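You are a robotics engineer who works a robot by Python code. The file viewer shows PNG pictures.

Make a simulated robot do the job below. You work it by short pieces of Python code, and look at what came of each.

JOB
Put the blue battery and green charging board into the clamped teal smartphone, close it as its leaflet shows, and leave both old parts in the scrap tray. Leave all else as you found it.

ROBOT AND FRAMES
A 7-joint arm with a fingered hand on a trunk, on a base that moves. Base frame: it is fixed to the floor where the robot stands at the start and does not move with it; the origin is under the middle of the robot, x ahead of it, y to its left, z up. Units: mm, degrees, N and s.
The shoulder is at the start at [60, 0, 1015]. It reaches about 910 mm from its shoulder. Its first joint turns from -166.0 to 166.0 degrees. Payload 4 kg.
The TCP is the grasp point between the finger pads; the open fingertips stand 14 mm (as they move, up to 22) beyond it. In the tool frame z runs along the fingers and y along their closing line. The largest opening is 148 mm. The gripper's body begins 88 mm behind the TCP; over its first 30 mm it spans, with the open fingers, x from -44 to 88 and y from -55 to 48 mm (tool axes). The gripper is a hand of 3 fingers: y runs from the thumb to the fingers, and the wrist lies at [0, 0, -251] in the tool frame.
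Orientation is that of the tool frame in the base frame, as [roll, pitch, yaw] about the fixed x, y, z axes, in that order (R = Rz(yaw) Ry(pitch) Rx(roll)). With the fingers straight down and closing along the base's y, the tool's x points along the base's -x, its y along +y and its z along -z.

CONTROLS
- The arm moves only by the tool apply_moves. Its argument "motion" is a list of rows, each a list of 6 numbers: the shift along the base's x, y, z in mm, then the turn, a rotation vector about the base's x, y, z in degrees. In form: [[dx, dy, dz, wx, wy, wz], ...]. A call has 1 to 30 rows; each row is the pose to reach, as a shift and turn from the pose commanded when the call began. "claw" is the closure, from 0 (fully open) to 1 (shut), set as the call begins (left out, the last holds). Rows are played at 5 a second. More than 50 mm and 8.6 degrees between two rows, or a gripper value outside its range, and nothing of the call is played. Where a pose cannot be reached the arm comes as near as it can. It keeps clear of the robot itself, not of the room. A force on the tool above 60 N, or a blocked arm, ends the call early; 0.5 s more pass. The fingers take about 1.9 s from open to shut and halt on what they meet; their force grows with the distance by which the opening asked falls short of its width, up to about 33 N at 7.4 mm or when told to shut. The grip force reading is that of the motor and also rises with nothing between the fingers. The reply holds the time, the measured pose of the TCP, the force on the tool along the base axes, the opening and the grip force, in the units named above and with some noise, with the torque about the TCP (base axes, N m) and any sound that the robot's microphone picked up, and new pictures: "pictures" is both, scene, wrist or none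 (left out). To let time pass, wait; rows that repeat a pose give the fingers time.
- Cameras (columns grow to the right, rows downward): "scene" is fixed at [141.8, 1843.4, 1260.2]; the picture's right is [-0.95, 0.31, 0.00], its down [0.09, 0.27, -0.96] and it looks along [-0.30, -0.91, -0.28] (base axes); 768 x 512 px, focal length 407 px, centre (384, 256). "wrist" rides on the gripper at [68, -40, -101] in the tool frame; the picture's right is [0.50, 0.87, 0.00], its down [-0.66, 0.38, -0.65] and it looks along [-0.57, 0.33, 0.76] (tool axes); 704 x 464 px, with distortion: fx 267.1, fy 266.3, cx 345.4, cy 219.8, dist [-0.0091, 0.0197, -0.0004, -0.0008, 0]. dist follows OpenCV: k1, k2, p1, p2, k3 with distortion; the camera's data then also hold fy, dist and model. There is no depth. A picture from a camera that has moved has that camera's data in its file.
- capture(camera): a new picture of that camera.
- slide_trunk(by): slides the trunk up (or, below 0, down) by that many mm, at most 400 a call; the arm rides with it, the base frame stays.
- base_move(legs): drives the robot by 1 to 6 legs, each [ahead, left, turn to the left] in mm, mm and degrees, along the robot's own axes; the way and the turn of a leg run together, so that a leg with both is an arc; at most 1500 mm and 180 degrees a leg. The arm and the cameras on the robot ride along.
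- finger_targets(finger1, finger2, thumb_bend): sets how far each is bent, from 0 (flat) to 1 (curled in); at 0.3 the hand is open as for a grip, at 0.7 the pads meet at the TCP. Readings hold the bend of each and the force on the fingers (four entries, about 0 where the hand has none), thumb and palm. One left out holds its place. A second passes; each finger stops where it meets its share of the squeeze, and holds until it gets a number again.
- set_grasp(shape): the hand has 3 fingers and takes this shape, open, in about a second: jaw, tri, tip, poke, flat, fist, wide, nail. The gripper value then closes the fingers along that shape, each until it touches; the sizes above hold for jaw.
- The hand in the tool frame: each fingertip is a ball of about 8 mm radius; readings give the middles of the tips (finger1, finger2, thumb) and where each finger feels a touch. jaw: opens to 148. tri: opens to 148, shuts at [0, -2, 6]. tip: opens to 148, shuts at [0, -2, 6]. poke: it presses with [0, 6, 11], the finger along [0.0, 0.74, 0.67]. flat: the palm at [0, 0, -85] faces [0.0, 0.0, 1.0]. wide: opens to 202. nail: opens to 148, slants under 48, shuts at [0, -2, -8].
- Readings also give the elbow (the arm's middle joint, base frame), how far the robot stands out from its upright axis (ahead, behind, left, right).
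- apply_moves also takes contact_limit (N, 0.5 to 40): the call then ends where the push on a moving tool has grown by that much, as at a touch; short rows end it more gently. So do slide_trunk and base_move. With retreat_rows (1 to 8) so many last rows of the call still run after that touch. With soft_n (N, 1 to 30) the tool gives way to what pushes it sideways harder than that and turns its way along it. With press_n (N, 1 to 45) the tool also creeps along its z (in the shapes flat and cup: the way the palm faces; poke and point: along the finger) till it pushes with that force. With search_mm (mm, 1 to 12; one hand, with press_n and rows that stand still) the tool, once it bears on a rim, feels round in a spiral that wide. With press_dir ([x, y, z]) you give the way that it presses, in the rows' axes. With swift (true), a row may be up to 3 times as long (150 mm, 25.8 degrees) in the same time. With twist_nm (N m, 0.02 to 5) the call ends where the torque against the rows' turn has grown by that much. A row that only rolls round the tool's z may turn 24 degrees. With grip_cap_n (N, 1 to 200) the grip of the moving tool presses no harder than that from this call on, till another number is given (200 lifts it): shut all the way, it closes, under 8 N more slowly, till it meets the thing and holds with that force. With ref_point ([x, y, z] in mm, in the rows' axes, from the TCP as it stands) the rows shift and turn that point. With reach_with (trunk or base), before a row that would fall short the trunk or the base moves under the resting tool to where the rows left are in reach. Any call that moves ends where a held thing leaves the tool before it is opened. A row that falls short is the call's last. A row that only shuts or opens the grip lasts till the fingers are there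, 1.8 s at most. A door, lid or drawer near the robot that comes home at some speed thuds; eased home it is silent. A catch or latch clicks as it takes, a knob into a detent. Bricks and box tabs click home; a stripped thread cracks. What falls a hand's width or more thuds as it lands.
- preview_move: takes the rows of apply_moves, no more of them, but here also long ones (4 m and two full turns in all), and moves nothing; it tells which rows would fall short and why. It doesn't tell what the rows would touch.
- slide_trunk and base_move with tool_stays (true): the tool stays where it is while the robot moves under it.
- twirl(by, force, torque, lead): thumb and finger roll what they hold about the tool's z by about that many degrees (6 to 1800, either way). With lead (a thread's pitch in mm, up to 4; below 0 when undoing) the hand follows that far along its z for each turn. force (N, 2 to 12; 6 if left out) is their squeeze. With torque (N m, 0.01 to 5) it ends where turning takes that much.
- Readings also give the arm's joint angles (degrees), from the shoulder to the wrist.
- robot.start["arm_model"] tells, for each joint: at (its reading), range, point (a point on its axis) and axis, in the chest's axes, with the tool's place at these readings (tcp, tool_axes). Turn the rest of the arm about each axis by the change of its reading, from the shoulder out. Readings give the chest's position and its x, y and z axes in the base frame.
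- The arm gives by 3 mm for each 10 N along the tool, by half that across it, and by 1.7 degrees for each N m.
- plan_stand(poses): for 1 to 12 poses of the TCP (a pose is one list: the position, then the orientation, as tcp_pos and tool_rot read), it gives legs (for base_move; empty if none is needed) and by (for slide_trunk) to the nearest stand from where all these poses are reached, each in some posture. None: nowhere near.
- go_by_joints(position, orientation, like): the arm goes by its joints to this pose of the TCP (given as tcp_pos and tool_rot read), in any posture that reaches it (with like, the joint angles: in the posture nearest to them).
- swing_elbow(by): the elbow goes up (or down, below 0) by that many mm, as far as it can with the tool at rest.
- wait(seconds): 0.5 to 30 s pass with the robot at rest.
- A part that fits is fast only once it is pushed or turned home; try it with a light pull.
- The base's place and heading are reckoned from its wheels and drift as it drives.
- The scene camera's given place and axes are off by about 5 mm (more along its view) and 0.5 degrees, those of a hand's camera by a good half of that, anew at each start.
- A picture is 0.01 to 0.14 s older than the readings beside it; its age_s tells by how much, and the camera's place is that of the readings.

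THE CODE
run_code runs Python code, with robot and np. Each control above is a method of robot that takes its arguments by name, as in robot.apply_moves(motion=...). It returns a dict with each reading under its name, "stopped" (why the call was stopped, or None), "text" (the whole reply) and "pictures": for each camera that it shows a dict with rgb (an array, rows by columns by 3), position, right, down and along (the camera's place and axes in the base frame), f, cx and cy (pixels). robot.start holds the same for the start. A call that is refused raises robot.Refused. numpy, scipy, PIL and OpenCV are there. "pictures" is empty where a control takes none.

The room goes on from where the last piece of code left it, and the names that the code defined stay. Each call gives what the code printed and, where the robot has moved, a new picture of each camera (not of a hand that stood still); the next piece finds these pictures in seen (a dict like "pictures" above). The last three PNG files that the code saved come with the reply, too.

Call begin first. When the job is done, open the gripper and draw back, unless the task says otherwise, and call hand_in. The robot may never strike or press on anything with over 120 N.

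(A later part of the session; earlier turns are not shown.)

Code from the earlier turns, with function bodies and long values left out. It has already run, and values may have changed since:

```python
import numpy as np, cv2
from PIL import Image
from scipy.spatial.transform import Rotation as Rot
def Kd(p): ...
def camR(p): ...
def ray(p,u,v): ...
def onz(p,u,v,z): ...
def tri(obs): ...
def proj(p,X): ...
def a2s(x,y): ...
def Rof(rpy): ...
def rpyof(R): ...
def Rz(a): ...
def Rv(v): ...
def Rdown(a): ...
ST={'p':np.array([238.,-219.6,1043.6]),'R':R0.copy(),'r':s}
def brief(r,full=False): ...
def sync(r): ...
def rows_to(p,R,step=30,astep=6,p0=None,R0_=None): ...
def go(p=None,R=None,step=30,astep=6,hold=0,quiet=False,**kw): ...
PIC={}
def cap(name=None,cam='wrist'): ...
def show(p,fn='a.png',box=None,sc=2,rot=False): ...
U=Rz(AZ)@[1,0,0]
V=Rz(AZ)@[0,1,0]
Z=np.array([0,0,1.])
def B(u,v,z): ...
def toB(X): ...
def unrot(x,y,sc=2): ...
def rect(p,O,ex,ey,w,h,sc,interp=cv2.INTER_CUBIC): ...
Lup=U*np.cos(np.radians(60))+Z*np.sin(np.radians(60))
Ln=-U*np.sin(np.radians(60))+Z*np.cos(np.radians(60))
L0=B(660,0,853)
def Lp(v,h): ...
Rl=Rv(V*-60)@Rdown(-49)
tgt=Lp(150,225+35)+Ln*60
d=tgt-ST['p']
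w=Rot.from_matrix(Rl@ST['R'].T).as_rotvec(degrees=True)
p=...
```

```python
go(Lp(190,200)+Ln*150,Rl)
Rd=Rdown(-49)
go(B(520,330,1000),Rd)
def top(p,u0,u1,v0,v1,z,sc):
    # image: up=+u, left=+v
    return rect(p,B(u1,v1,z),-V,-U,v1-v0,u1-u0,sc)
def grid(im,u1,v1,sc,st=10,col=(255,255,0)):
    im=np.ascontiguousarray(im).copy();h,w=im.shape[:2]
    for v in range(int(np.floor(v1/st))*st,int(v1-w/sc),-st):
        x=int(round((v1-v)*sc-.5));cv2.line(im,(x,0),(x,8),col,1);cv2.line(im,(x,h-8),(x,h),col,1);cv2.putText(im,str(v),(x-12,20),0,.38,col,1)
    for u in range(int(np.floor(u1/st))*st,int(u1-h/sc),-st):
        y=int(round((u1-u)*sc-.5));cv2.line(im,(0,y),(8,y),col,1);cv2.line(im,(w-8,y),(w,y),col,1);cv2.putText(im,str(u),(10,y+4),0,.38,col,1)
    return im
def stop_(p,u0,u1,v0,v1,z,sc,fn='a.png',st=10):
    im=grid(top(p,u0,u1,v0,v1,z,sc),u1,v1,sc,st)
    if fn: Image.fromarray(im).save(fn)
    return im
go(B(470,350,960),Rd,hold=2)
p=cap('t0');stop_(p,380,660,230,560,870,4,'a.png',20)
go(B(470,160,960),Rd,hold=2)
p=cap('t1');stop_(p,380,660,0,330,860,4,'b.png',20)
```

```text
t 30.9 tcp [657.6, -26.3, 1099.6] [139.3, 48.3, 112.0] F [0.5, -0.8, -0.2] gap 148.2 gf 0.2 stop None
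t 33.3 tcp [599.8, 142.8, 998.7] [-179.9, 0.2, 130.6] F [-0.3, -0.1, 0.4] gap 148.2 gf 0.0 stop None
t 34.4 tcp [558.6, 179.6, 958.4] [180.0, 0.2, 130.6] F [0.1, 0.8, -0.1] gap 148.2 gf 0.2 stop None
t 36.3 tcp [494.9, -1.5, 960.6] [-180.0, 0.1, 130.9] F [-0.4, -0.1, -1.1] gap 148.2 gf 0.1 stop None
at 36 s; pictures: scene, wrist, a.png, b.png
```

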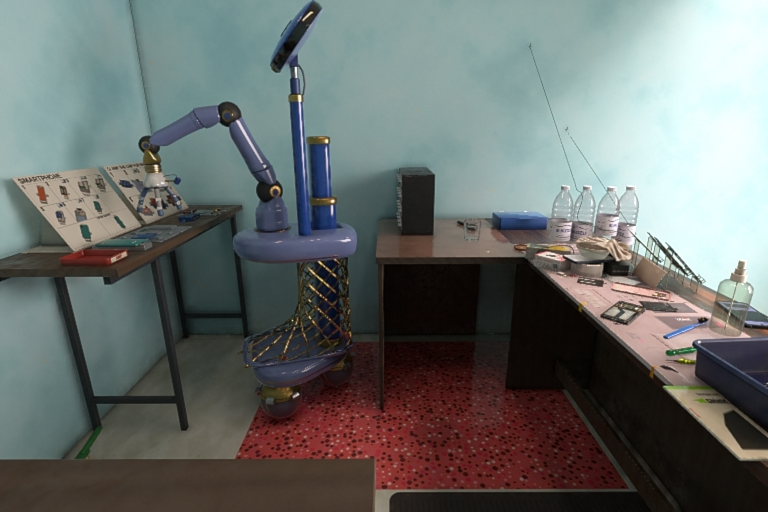

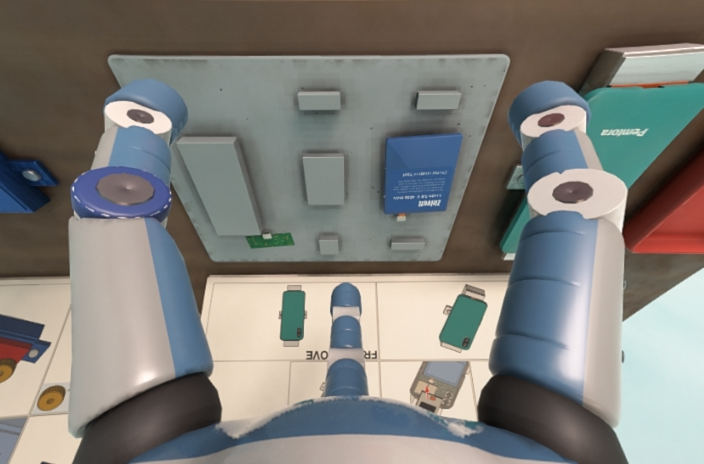

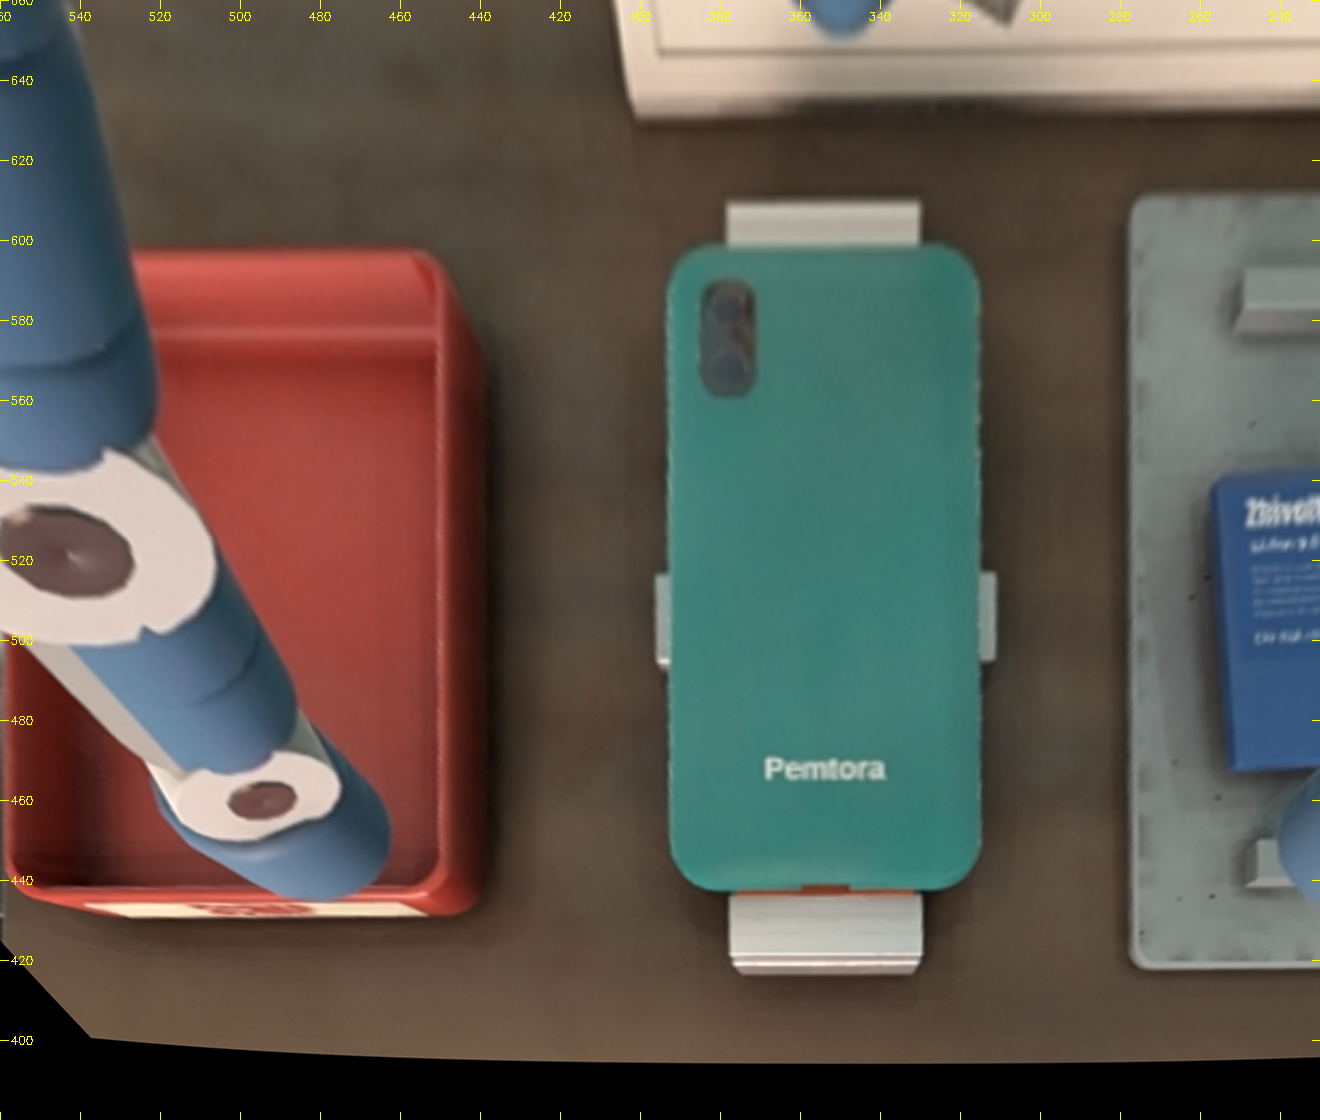

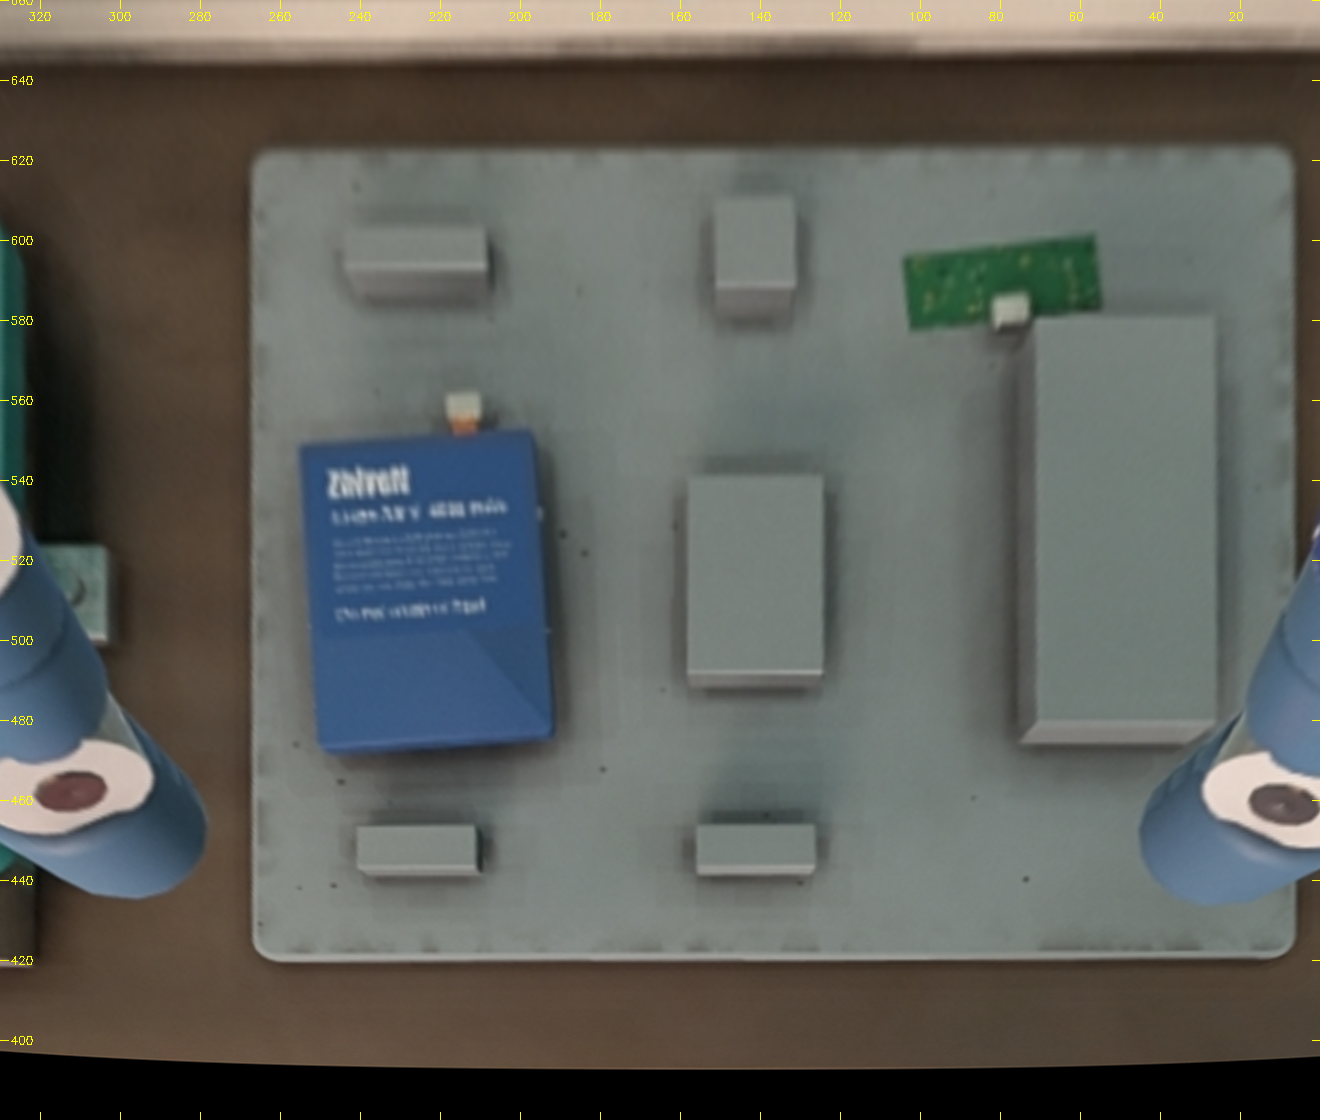

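```python
for i in range(4):
    r=robot.capture(camera='wrist');p=r['pictures']['wrist']
    print(r.get('tcp_pos'),r.get('tool_rot'),p['position'],np.array(p['along'])*100)
print(r.keys());print(r['text'])
r=robot.wait(seconds=0.5);print(r['text'])
print(toB(ST['p']),ST['p'])
```

```text
None None [ 418.4   25.5 1059.1] [ 61.95 -21.64 -75.46]
None None [ 418.4   25.5 1059.1] [ 61.95 -21.64 -75.46]
None None [ 418.4   25.5 1059.1] [ 61.95 -21.64 -75.46]
None None [ 418.4   25.5 1059.1] [ 61.95 -21.64 -75.46]
dict_keys(['stopped', 'text', 'taken', 'pictures'])
taken
time_s: 36.8
tcp_pos: [494.6, -1.7, 960.6]
tool_rot: [-179.9, 0.2, 130.7]
contact_force: [-0.6, -0.5, 0.2]
mean force: [-0.16, -0.15, 0.53]
wrist_torque: [0.0, -0.02, 0.02]
finger_gap: 148.2
grip_force: 0.0
shape: jaw
bend: [0.3, 0.3, 0.27]
finger forces: [0.1, 0.0, 0.1, 0.1, 0.0, 0.0]
fingertips: [[71.6, 41.1, 6.0], [-71.4, 41.5, 5.8], [-0.5, -82.0, 5.3]]
joint angles: [-24.1, 18.4, -29.6, 100.9, 9.9, 63.2, -49.5]
elbow: [193.9, 39.1, 1323.8]
trunk travel left (down, up): [-450.0, 140.0]
robot x, y, heading: [-1.4, 0.5, -0.0]
stands out: [584.0, 285.0, 329.0, 261.0]
chest position: [0.1, 0.9, 1014.0]
chest axes: [[1.0, 0.0, -0.0001], [0.0, 1.0, -0.0001], [0.0001, 0.0001, 1.0]]
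[470. 160. 960.] [496.48  -1.73 960.  ]
at 37 s; pictures: scene, wrist
```

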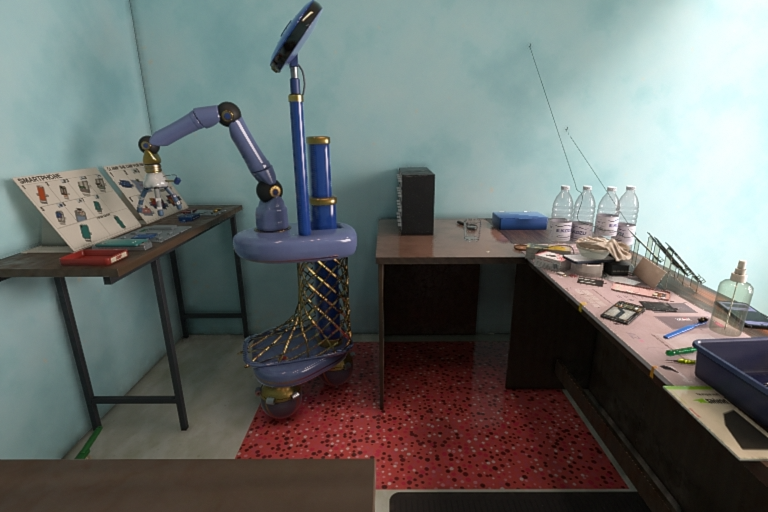

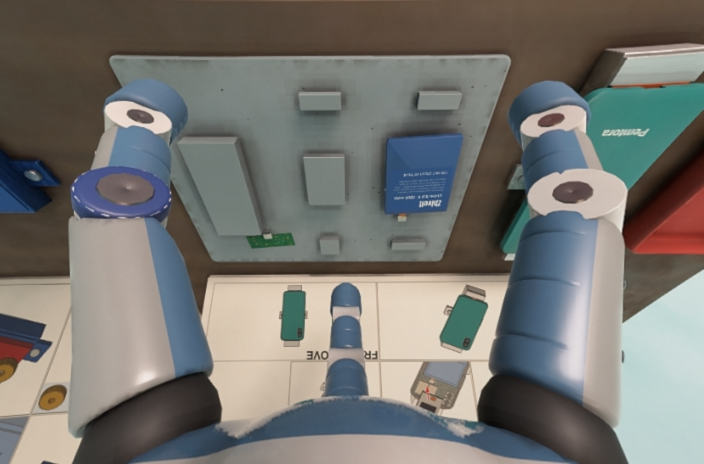

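```python
CAL=[]
def snap(name=None):
    r=robot.wait(seconds=0.5);ST['r']=r
    p=dict(robot.capture(camera='wrist')['pictures']['wrist'])
    p['tcp']=np.array(r['tcp_pos']);p['rot']=r['tool_rot'];p['tips']=np.array(r['fingertips']);p['r']={k:v for k,v in r.items() if k not in('pictures',)}
    p['npos']=np.array(p['position'],float);p['nR']=camR(p)
    CAL.append(p)
    if name: PIC[name]=p
    return p
CAMT=np.array([68.4,-39.6,-101.]);
def Rt(yaw,tilt=0,roll=0):
    # yaw: camera azimuth relative to U; tilt>0: fingers lean to the camera's side (camera looks more straight down)
    R=Rdown(-49+yaw);f=Rz(yaw)@U;l=Rz(yaw)@V
    return Rv(f*roll)@Rv(l*tilt)@R
def aim(X,R,dist,ang=15):
    # TCP such that X lies 'ang' deg above the optical axis (towards the picture top) at that distance
    al=np.array([-.5656,.3264,.7574]);dn=np.array([-.6559,.3786,-.653])
    d=al*np.cos(np.radians(ang))-dn*np.sin(np.radians(ang))
    return np.array(X)-R@(CAMT+d*dist)
Xc=B(520,170,855)
views=[(0,0,0,230),(0,20,0,220),(0,-20,0,250),(40,10,0,220),(80,0,0,220),(80,15,10,200),(20,0,-15,200),(-40,10,0,220),(-80,0,0,220),(-80,15,-10,200),(-20,0,15,200),(0,10,0,190)]
for y,t,ro,d in views:
    R=Rt(y,t,ro);P=aim(Xc,R,d);print(y,t,ro,toB(P),end=' ')
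    w=Rot.from_matrix(R@ST['R'].T).as_rotvec(degrees=True)
    print(robot.preview_move(motion=[list(np.r_[P-ST['p'],w])])['text'][:200].replace('\n',' | '))
```

```text
0 0 0 [499.04 170.12 961.14] every row is in reach | fingertips at the last pose, as now bent (base frame): [[512.0, 79.0, 956.0], [605.0, -28.0, 956.0], [465.0, -56.0, 956.0]]
0 20 0 [537.61 170.12 951.96] every row is in reach | fingertips at the last pose, as now bent (base frame): [[548.0, 66.0, 961.0], [635.0, -39.0, 919.0], [502.0, -68.0, 961.0]]
0 -20 0 [449.67 170.12 961.52] every row is in reach | fingertips at the last pose, as now bent (base frame): [[469.0, 93.0, 943.0], [555.0, -11.0, 985.0], [423.0, -41.0, 943.0]]
40 10 0 [520.31 170.42 953.54] every row is in reach | fingertips at the last pose, as now bent (base frame): [[483.0, 43.0, 955.0], [622.0, 20.0, 934.0], [534.0, -90.0, 955.0]]
80 0 0 [517.   153.66 952.13] every row is in reach | fingertips at the last pose, as now bent (base frame): [[457.0, -25.0, 947.0], [579.0, 49.0, 947.0], [581.0, -93.0, 947.0]]
80 15 10 [535.54 180.29 932.3 ] every row is in reach | fingertips at the last pose, as now bent (base frame): [[485.0, -7.0, 950.0], [599.0, 66.0, 906.0], [607.0, -74.0, 925.0]]
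20 0 -15 [505.52 186.64 931.39] every row is in reach | fingertips at the last pose, as now bent (base frame): [[497.0, 78.0, 908.0], [621.0, 12.0, 926.0], [499.0, -59.0, 945.0]]
-40 10 0 [520.46 169.76 953.54] every row is in reach | fingertips at the last pose, as now bent (base frame): [[587.0, 63.0, 955.0], [588.0, -77.0, 934.0], [465.0, -10.0, 955.0]]
-80 0 0 [517.23 186.38 952.13] every row is in reach | fingertips at the last pose, as now bent (base frame): [[626.0, 37.0, 947.0], [537.0, -73.0, 947.0], [486.0, 59.0, 947.0]]
-80 15 -10 [535.76 159.75 932.26] every row is in reach | fingertips at the last pose, as now bent (base frame): [[635.0, 6.0, 925.0], [542.0, -99.0, 906.0], [497.0, 28.0, 950.0]]
-20 0 15 [505.6  153.57 931.45] every row is in reach | fingertips at the last pose, as now bent (base frame): [[540.0, 61.0, 945.0], [593.0, -70.0, 926.0], [454.0, -46.0, 908.0]]
0 10 0 [528.66 170.11 924.67] every row is in reach | fingertips at the last pose, as now bent (base frame): [[539.0, 69.0, 927.0], [631.0, -37.0, 905.0], [493.0, -65.0, 927.0]]
at 37 s; pictures: scene, wrist
```

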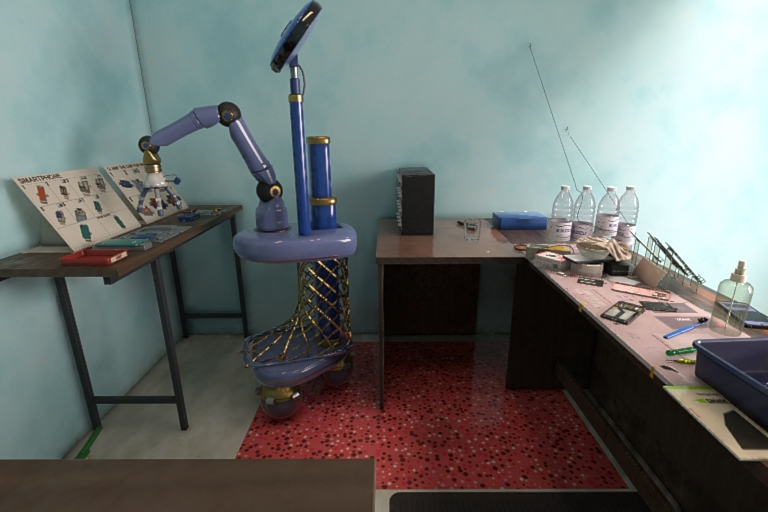

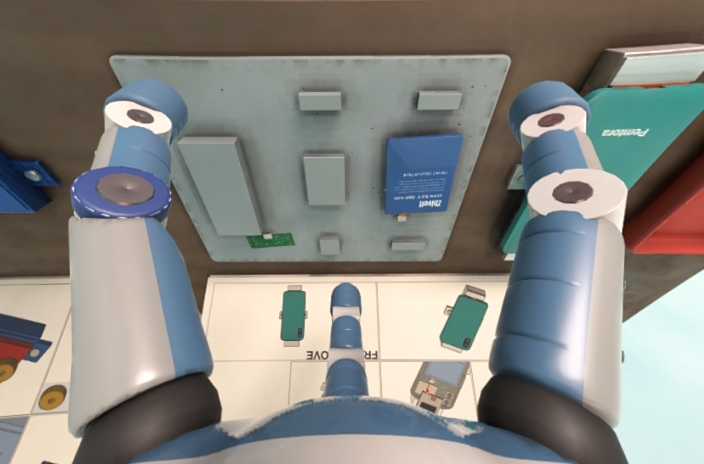

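```python
for i,(y,t,ro,d) in enumerate(views):
    R=Rt(y,t,ro);P=aim(Xc,R,d)
    r=go(P,R,hold=2)
    if r['stopped']: break
    snap('c%d'%i)
go(B(500,170,960),Rt(0))
ims=[PIC['c%d'%i]['rgb'] for i in range(12)]
Image.fromarray(np.vstack([np.hstack(ims[k*2:k*2+2]) for k in range(3)])).save('a.png')
Image.fromarray(np.vstack([np.hstack(ims[k*2:k*2+2]) for k in range(3,6)])).save('b.png')
for p in CAL:
    R=Rof(p['rot']);print(R.T@(p['npos']-p['tcp']),rpyof(R.T@p['nR']))
```

```text
t 37.7 tcp [527.1, -1.5, 961.8] [-179.9, 0.1, 130.7] F [-0.5, -0.7, -0.7] gap 148.2 gf 0.0 stop None
t 39.5 tcp [563.6, -14.5, 951.3] [-169.7, -17.2, 129.3] F [0.6, -0.2, -1.0] gap 148.2 gf 0.0 stop None
t 41.9 tcp [480.5, 14.2, 960.8] [169.4, 17.3, 129.4] F [0.5, 0.5, 0.0] gap 148.2 gf 0.0 stop None
t 45.0 tcp [547.0, -8.2, 953.0] [-174.8, -8.4, 170.6] F [0.8, 0.8, 0.3] gap 148.2 gf 0.2 stop None
t 47.3 tcp [538.9, -23.8, 953.1] [179.9, -0.1, -148.7] F [-0.4, 1.0, 0.0] gap 148.2 gf 0.1 stop None
t 49.4 tcp [565.0, -3.3, 931.2] [178.6, -17.8, -147.1] F [0.0, 0.6, 1.2] gap 148.2 gf 0.0 stop None
t 52.6 tcp [540.3, 11.5, 931.0] [-167.1, 7.5, 152.0] F [0.2, -0.9, 0.3] gap 148.2 gf 0.1 stop None
t 55.8 tcp [547.8, -10.0, 954.0] [-174.8, -9.0, 90.7] F [0.3, -1.6, 0.2] gap 148.2 gf 0.0 stop None
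t 58.4 tcp [550.1, 8.1, 953.3] [179.9, -0.2, 51.2] F [0.3, 0.3, -0.5] gap 148.2 gf 0.1 stop None
t 60.2 tcp [557.6, -23.5, 932.8] [-163.9, -7.9, 48.5] F [0.5, 0.4, -0.7] gap 148.2 gf 0.1 stop None
t 63.6 tcp [527.3, -19.7, 931.8] [167.0, -7.5, 111.9] F [-0.3, -0.2, 0.6] gap 148.2 gf 0.0 stop None
t 65.6 tcp [554.7, -11.0, 924.5] [-174.7, -8.8, 130.5] F [-0.1, 0.4, -0.7] gap 148.2 gf 0.1 stop None
t 67.0 tcp [528.6, -1.8, 960.4] [179.9, 0.3, 130.8] F [-0.6, 0.2, 0.3] gap 148.2 gf 0.1 stop None
[  67.31  -41.57 -100.36] [-40.9    0.01  59.86]
[  69.05  -39.61 -101.24] [-40.92  -0.12  60.08]
[  69.14  -40.79 -100.13] [-40.94  -0.02  59.98]
[  68.85  -40.06 -100.33] [-40.61   0.09  60.04]
[ 69.11 -39.66 -98.27] [-40.74  -0.01  59.98]
[  69.08  -39.88 -100.13] [-40.79  -0.06  60.17]
[ 70.89 -41.2  -99.94] [-41.05   0.11  59.92]
[  67.76  -40.9  -100.58] [-40.74   0.02  60.07]
[  67.56  -39.75 -100.43] [-40.89  -0.03  59.95]
[  66.54  -39.11 -100.47] [-40.95  -0.1   59.95]
[ 67.27 -39.57 -99.94] [-40.92  -0.1   60.01]
[  68.75  -40.56 -100.28] [-40.89   0.16  60.06]
at 67 s; pictures: scene, wrist, a.png, b.png
```

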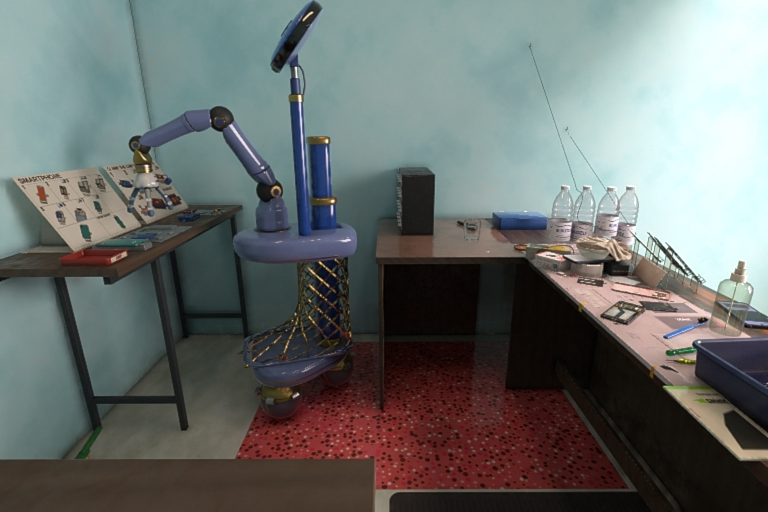

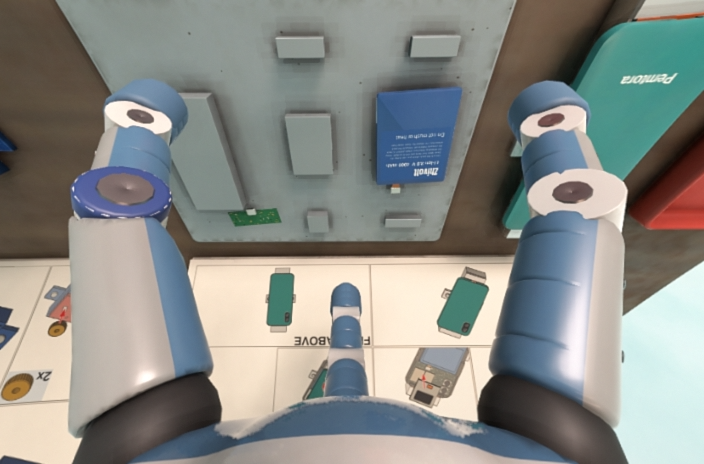

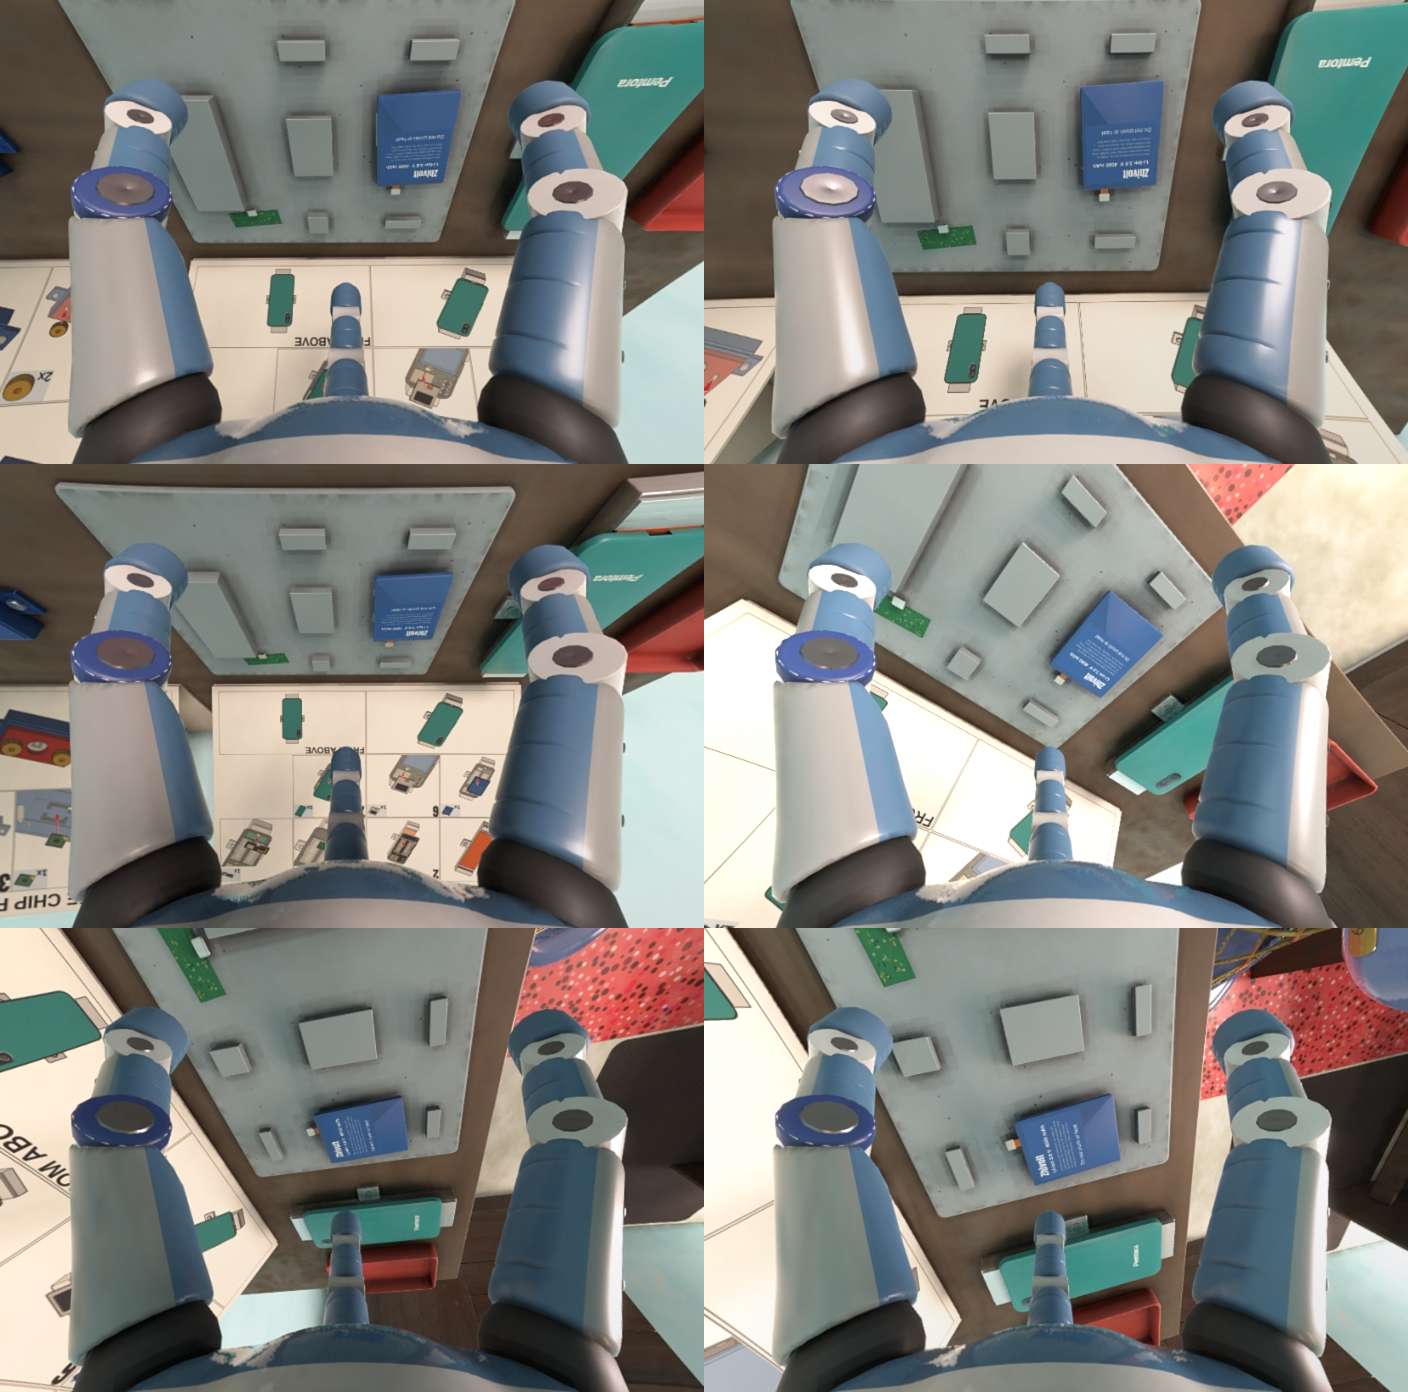

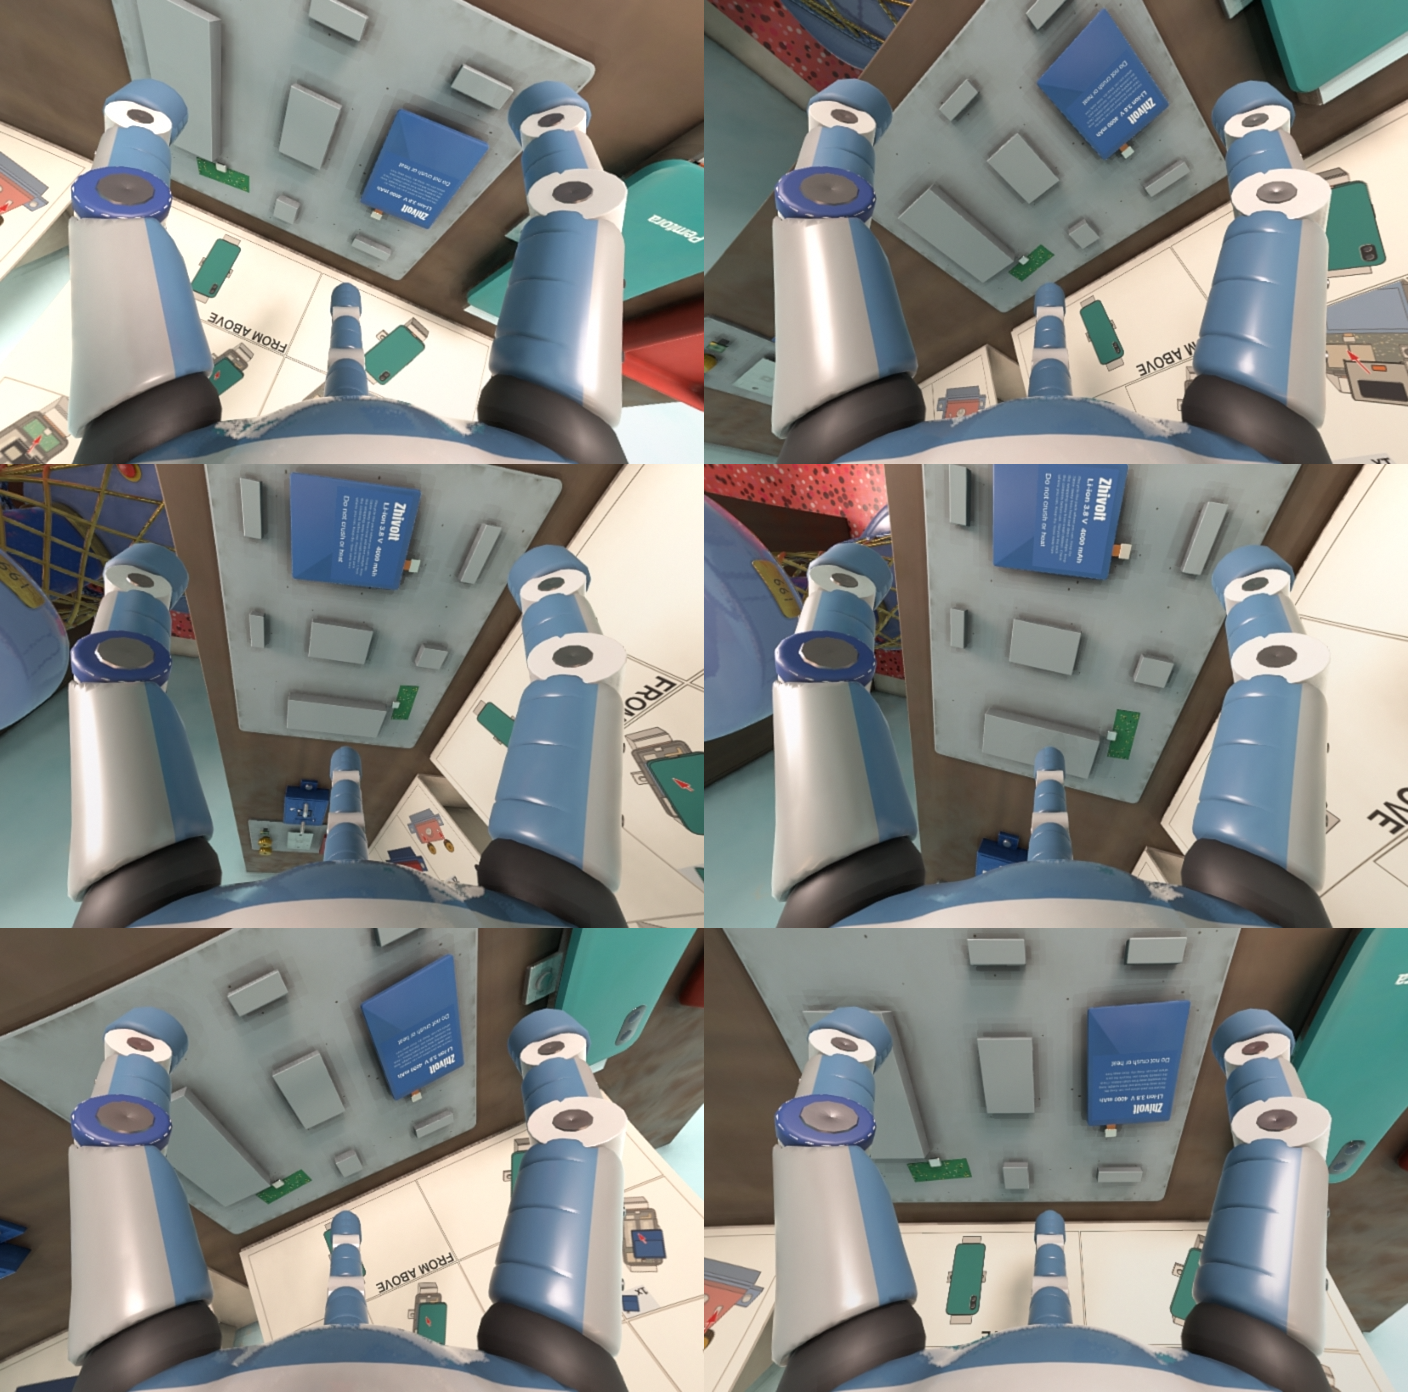

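```python
from scipy.optimize import least_squares
cv=[PIC['c%d'%i] for i in range(12)]
# mask of hand in jaw shape
mask=np.ones((464,704),np.uint8)*255
cv2.fillPoly(mask,[np.array([[95,70],[195,70],[195,140],[180,215],[228,380],[228,410],[320,385],[320,275],[370,275],[372,385],[472,410],[475,370],[505,215],[500,75],[598,75],[640,180],[640,464],[60,464],[60,190]])],0)
sift=cv2.SIFT_create(contrastThreshold=0.008,edgeThreshold=8)
SC=3.;U1,V1,ZR=640,290,858
feats=[]
for p in cv:
    im=top(p,410,U1,-10,V1,ZR,SC);q=dict(p);q['rgb']=mask;m=rect(q,B(U1,V1,ZR),-V,-U,V1+10,U1-410,SC,cv2.INTER_NEAREST)
    m=cv2.erode(m,np.ones((15,15),np.uint8))
    g=cv2.cvtColor(im,cv2.COLOR_RGB2GRAY)
    k,d=sift.detectAndCompute(g,m)
    for kk in k: kk.angle=0
    k,d=sift.compute(g,k)
    xy=np.array([kk.pt for kk in k]);sz=np.array([kk.size for kk in k])
    _,ii=np.unique(np.round(xy,2),axis=0,return_index=True)
    ii=ii[sz[ii]<12];xy=xy[ii];d=d[ii]
    X=np.array([B(U1-(y+.25)/SC,V1-(x+.25)/SC,ZR) for x,y in xy])
    feats.append((X,d,proj(p,X)))
print([len(f[0]) for f in feats])
par={}
def find(a):
    while par.setdefault(a,a)!=a: a=par[a]
    return a
for i in range(12):
  for j in range(i+1,12):
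    Xi,di,pi=feats[i];Xj,dj,pj=feats[j]
    D=np.linalg.norm(di[:,None]-dj[None],axis=2);G=np.linalg.norm(Xi[:,None]-Xj[None],axis=2);D[G>12]=1e4
    for a in range(len(Xi)):
        o=np.argsort(D[a]);b=o[0]
        if D[a,b]<220 and D[a,b]<.7*D[a,o[1]] and np.argmin(D[:,b])==a: par[find((i,a))]=find((j,b))
tr={}
for k in list(par): tr.setdefault(find(k),[]).append(k)
tracks=[t for t in tr.values() if len(t)>=4 and len(set(i for i,_ in t))==len(t)]
print(len(tracks),sum(map(len,tracks)))
obs=np.array([(ti,i,*feats[i][2][a]) for ti,t in enumerate(tracks) for i,a in t])
def corr(p,m,e=None):
    q=dict(p);R=p['nR']@Rv(m[3:6]);pos=p['npos']+p['nR']@m[:3]
    if e is not None: R=Rv(e[3:])@R;pos=pos+e[:3]
    q['position']=pos;q['right'],q['down'],q['along']=R.T;return q
X0=np.array([tri([(cv[i],*feats[i][2][a]) for i,a in t])[0] for t in tracks])
def res(x,free=False):
    m=x[:6];n=len(tracks);X=x[6:6+3*n].reshape(-1,3);E=x[6+3*n:].reshape(-1,6) if free else None
    out=np.zeros((len(obs),2))
    for i,p in enumerate(cv):
        k=obs[:,1]==i
        if k.any(): out[k]=proj(corr(p,m,E[i] if free else None),X[obs[k,0].astype(int)])-obs[k,2:]
    out=out.ravel()
    if free: out=np.r_[out,(E/np.array([.7,.7,.7,.1,.1,.1])).ravel()*.2]
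    return out
x0=np.r_[np.zeros(6),X0.ravel()]
print('before',np.median(np.abs(res(x0))))
sol=least_squares(res,x0,loss='soft_l1',f_scale=.3,max_nfev=40)
print(sol.x[:6],np.median(np.abs(sol.fun)))
sol2=least_squares(res,np.r_[sol.x,np.zeros(72)],loss='soft_l1',f_scale=.3,max_nfev=40,args=(True,))
print(sol2.x[:6],np.median(np.abs(sol2.fun[:-72])));print(sol2.x[-72:].reshape(-1,6))
print(toB(sol2.x[6:-72].reshape(-1,3)))
```

```text
[500, 605, 458, 634, 489, 650, 736, 720, 638, 786, 651, 643]
365 2376
before 0.6643472506669355
[-1.6   2.29 -1.51  0.16  0.31 -0.08] 0.3432851216035715
[-1.12  0.07  2.38 -0.2   0.26 -0.18] 0.11638020514984504
[[ 0.2   1.06 -0.96  0.    0.06 -0.01]
 [-0.67 -0.08 -0.64 -0.02  0.01  0.03]
 [-0.05 -0.28  1.17  0.01  0.04  0.04]
 [ 0.18 -0.08 -0.02  0.   -0.06  0.04]
 [-0.17 -0.49  0.73  0.11 -0.04  0.02]
 [-0.03  0.32  0.35  0.03  0.03 -0.01]
 [ 0.87  0.15  0.03 -0.1   0.04 -0.12]
 [ 0.06  0.05 -0.08 -0.02  0.    0.05]
 [-0.25 -0.12 -0.75  0.01 -0.08 -0.08]
 [ 0.63  0.15  0.18 -0.01  0.03 -0.09]
 [-0.76  0.13  0.23  0.08 -0.05  0.1 ]
 [ 0.04 -0.63 -0.17 -0.05 -0.02  0.  ]]
[[612.22 269.51 852.34]
 [452.76 265.19 857.82]
 [525.17 268.39 852.57]
 ...
 [521.84 215.88 863.8 ]
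 [588.32  81.59 852.93]
 [532.62 223.63 863.87]]
at 67 s; pictures: none, as the robot has not moved
```

```python
m=sol2.x[:6];E=sol2.x[-72:].reshape(-1,6)
A=[];Bq=[]
for i,(y,t,ro,d) in enumerate(views):
    R=Rt(y,t,ro);P=aim(Xc,R,d);p=cv[i];q=corr(p,m,E[i]);p['cp']=P;p['cR']=R
    Rr=Rof(p['rot'])
    a=np.r_[R.T@(q['position']-P),rpyof(R.T@camR(q))];b=np.r_[Rr.T@(q['position']-p['tcp']),rpyof(Rr.T@camR(q))]
    A.append(a);Bq.append(b);print(a,b,p['tcp']-P)
print(np.mean(A,0),np.std(A,0));print(np.mean(Bq,0),np.std(Bq,0))
for i in range(12):
    r=robot.wait(seconds=0.5);p=robot.capture(camera='wrist')['pictures']['wrist'];print(r['tcp_pos'],r['tool_rot'],p['position'],r['joint angles'])
```

```text
[ 66.99 -40.19 -98.16 -41.17  -0.12  59.86] [ 66.03 -40.88 -97.66 -41.05   0.07  59.56] [-0.14  0.42  0.66]
[ 66.58 -40.19 -98.03 -41.2    0.05  59.88] [ 67.25 -40.22 -98.68 -41.11  -0.07  59.75] [ 0.39 -0.42 -0.76]
[ 66.71 -41.61 -98.9  -41.17   0.23  59.67] [ 66.66 -40.98 -99.47 -41.1    0.07  59.63] [-0.16 -0.25 -0.52]
[ 67.61 -39.89 -97.69 -41.08  -0.17  59.75] [ 66.72 -40.28 -98.57 -40.86   0.15  59.7 ] [-0.35  0.07 -0.54]
[ 67.71 -41.09 -98.14 -41.11   0.17  59.55] [ 67.55 -40.15 -97.24 -41.06   0.08  59.65] [ 0.14 -0.67  0.97]
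[ 66.4  -39.51 -97.62 -41.04  -0.07  59.51] [ 67.09 -39.76 -98.75 -41.     0.07  59.86] [-0.06  0.59 -1.2 ]
[ 66.51 -40.45 -97.91 -41.11   0.13  59.44] [ 68.23 -40.82 -98.25 -41.17   0.09  59.71] [ 1.56 -0.19 -0.39]
[ 64.44 -40.79 -99.44 -40.76   0.23  59.61] [ 65.85 -41.01 -98.74 -40.95   0.08  59.72] [ 0.42 -0.97  0.26]
[ 65.23 -40.25 -99.16 -40.94   0.32  59.52] [ 65.35 -40.03 -97.93 -41.07   0.13  59.72] [0.37 0.17 1.07]
[ 64.09 -39.68 -99.47 -41.04   0.28  59.85] [ 65.13 -38.94 -98.93 -41.14  -0.02  59.73] [-0.78 -0.32  0.44]
[ 65.63 -40.98 -99.06 -40.98   0.04  59.58] [ 65.74 -40.33 -98.5  -41.08   0.07  59.61] [-0.75 -0.3   0.25]
[ 66.74 -40.77 -98.47 -40.87   0.08  59.86] [ 66.28 -41.09 -98.4  -41.13   0.21  59.75] [-0.64  0.37 -0.17]
[ 66.22 -40.45 -98.5  -41.04   0.1   59.67] [1.1  0.59 0.65 0.13 0.15 0.15]
[ 66.49 -40.38 -98.43 -41.06   0.08  59.7 ] [0.89 0.6  0.57 0.08 0.07 0.08]
[529.5, -2.1, 961.2] [-180.0, 0.2, 130.9] [ 453.8   23.7 1060.8] [-27.2, 25.5, -36.6, 92.8, 16.2, 66.9, -54.0]
[529.6, -2.0, 961.1] [-180.0, 0.2, 130.9] [ 453.9   23.7 1060.7] [-27.2, 25.5, -36.6, 92.8, 16.2, 66.9, -54.0]
[529.6, -2.0, 961.1] [-180.0, 0.2, 130.9] [ 453.9   23.7 1060.7] [-27.2, 25.5, -36.6, 92.8, 16.2, 66.9, -54.0]
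[529.6, -2.0, 961.1] [-180.0, 0.2, 130.9] [ 453.9   23.7 1060.7] [-27.2, 25.5, -36.6, 92.8, 16.2, 66.9, -54.0]
[529.6, -2.1, 961.1] [-180.0, 0.2, 130.9] [ 453.9   23.7 1060.7] [-27.2, 25.5, -36.6, 92.8, 16.2, 66.9, -54.0]
[529.6, -2.0, 961.1] [-180.0, 0.2, 130.9] [ 453.9   23.7 1060.7] [-27.2, 25.5, -36.6, 92.8, 16.2, 66.9, -54.0]
[529.6, -2.0, 961.1] [-180.0, 0.2, 130.9] [ 453.9   23.7 1060.7] [-27.2, 25.5, -36.6, 92.8, 16.2, 66.9, -54.0]
[529.6, -2.0, 961.1] [-180.0, 0.2, 130.9] [ 453.9   23.7 1060.7] [-27.2, 25.5, -36.6, 92.8, 16.2, 66.9, -54.0]
[529.6, -2.0, 961.1] [-180.0, 0.2, 130.9] [ 453.9   23.7 1060.7] [-27.2, 25.5, -36.6, 92.8, 16.2, 66.9, -54.0]
[529.6, -2.0, 961.1] [-180.0, 0.2, 130.9] [ 453.9   23.7 1060.7] [-27.2, 25.5, -36.6, 92.8, 16.2, 66.9, -54.0]
[529.6, -2.0, 961.1] [-180.0, 0.2, 130.9] [ 453.9   23.7 1060.7] [-27.2, 25.5, -36.6, 92.8, 16.2, 66.9, -54.0]
[529.6, -2.0, 961.1] [-180.0, 0.2, 130.9] [ 453.9   23.7 1060.7] [-27.2, 25.5, -36.6, 92.8, 16.2, 66.9, -54.0]
at 73 s; pictures: scene, wrist
```

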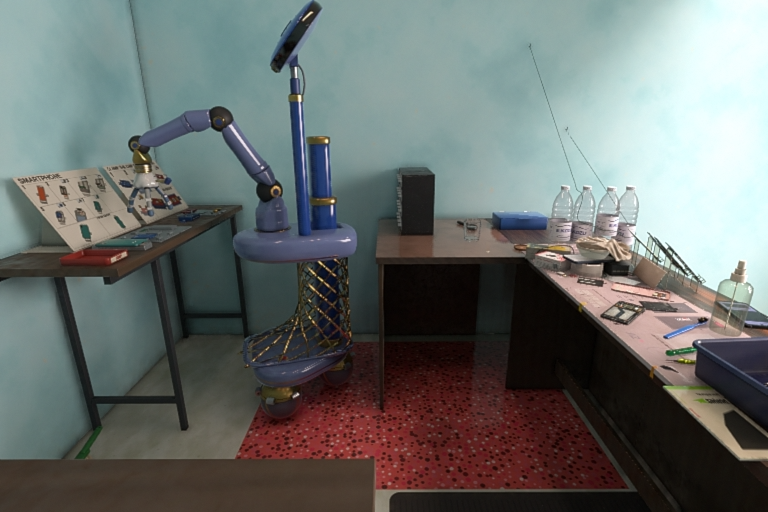

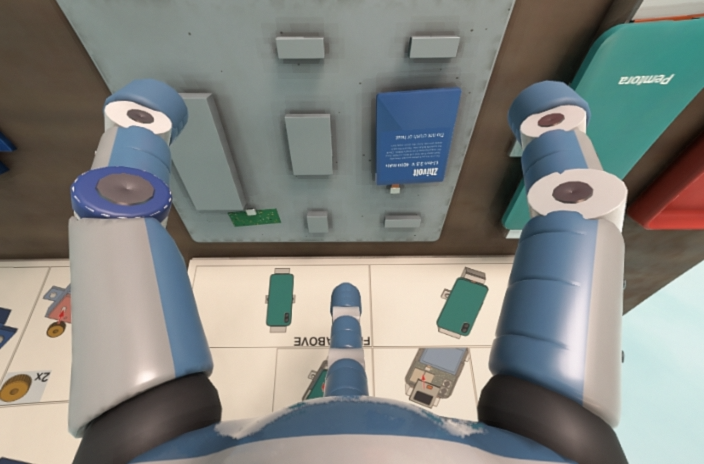

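```python
MNT=sol2.x[:6].copy()
r=robot.set_grasp(shape='nail');print(r['text'])
ims=[]
NT=[]
for c in [0,.2,.3,.4,.5,.6,.7,.8,.9,1.0]:
    r=robot.apply_moves(motion=[[0]*6]*4,claw=c)
    p=snap('n%d'%int(c*100));r=ST['r']
    print(c,r['finger_gap'],r['grip_force'],r['fingertips'],r['bend']);NT.append((c,r['finger_gap']))
    ims.append(p['rgb'])
Image.fromarray(np.vstack([np.hstack([ims[2],ims[4]]),np.hstack([ims[5],ims[6]]),np.hstack([ims[7],ims[9]])])).save('a.png')
```

```text
time_s: 74.0
tcp_pos: [529.6, -2.1, 961.1]
tool_rot: [-180.0, 0.2, 130.9]
contact_force: [-0.2, -0.5, 0.3]
wrist_torque: [-0.02, 0.02, 0.0]
finger_gap: 148.2
grip_force: 0.1
shape: nail
bend: [0.3, 0.3, 0.27]
finger forces: [0.0, 0.0, 0.0, 0.0, 0.0, 0.0]
fingertips: [[71.6, 41.1, 6.0], [-71.4, 41.5, 5.8], [-0.5, -82.0, 5.3]]
joint angles: [-27.2, 25.5, -36.6, 92.8, 16.2, 66.9, -54.0]
elbow: [225.2, 60.9, 1303.2]
trunk travel left (down, up): [-450.0, 140.0]
robot x, y, heading: [-1.4, 0.5, -0.0]
stands out: [618.0, 285.0, 329.0, 261.0]
chest position: [1.4, -0.5, 1014.2]
chest axes: [[1.0, 0.0, -0.0001], [0.0, 1.0, -0.0001], [0.0001, 0.0001, 1.0]]
0 148.2 0.0 [[71.6, 41.1, 6.0], [-71.4, 41.5, 5.8], [-0.5, -82.0, 5.3]] [0.3, 0.3, 0.27]
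0.2 116.5 0.1 [[57.8, 34.3, 6.1], [-57.6, 33.7, 5.1], [0.4, -67.6, 6.5]] [0.38, 0.38, 0.39]
0.3 103.2 0.1 [[52.0, 30.5, 6.2], [-52.6, 30.0, 5.2], [0.4, -60.0, 6.4]] [0.42, 0.42, 0.42]
0.4 88.5 0.1 [[44.0, 26.2, 6.1], [-45.2, 25.6, 5.4], [-0.6, -52.2, 5.7]] [0.46, 0.46, 0.46]
0.5 73.2 0.0 [[39.5, 21.6, 6.4], [-39.1, 21.9, 5.8], [0.2, -45.0, 5.3]] [0.5, 0.5, 0.5]
0.6 58.8 0.0 [[31.9, 18.8, -2.3], [-31.7, 18.7, -2.0], [-0.1, -37.5, -1.9]] [0.56, 0.56, 0.44]
0.7 42.4 0.1 [[26.2, 14.9, -7.4], [-26.1, 15.3, -8.2], [-0.3, -30.6, -8.2]] [0.62, 0.62, 0.51]
0.8 28.8 0.1 [[20.2, 10.1, -8.5], [-19.0, 10.9, -8.6], [0.0, -23.1, -8.2]] [0.67, 0.67, 0.55]
0.9 14.5 0.0 [[13.6, 8.8, -7.8], [-12.2, 7.9, -8.1], [-0.2, -15.6, -7.9]] [0.71, 0.71, 0.59]
1.0 0.0 33.0 [[4.6, 3.2, -7.7], [-5.1, 3.0, -8.3], [-0.3, -6.1, -9.5]] [0.75, 0.75, 0.65]
at 95 s; pictures: scene, wrist, a.png
```

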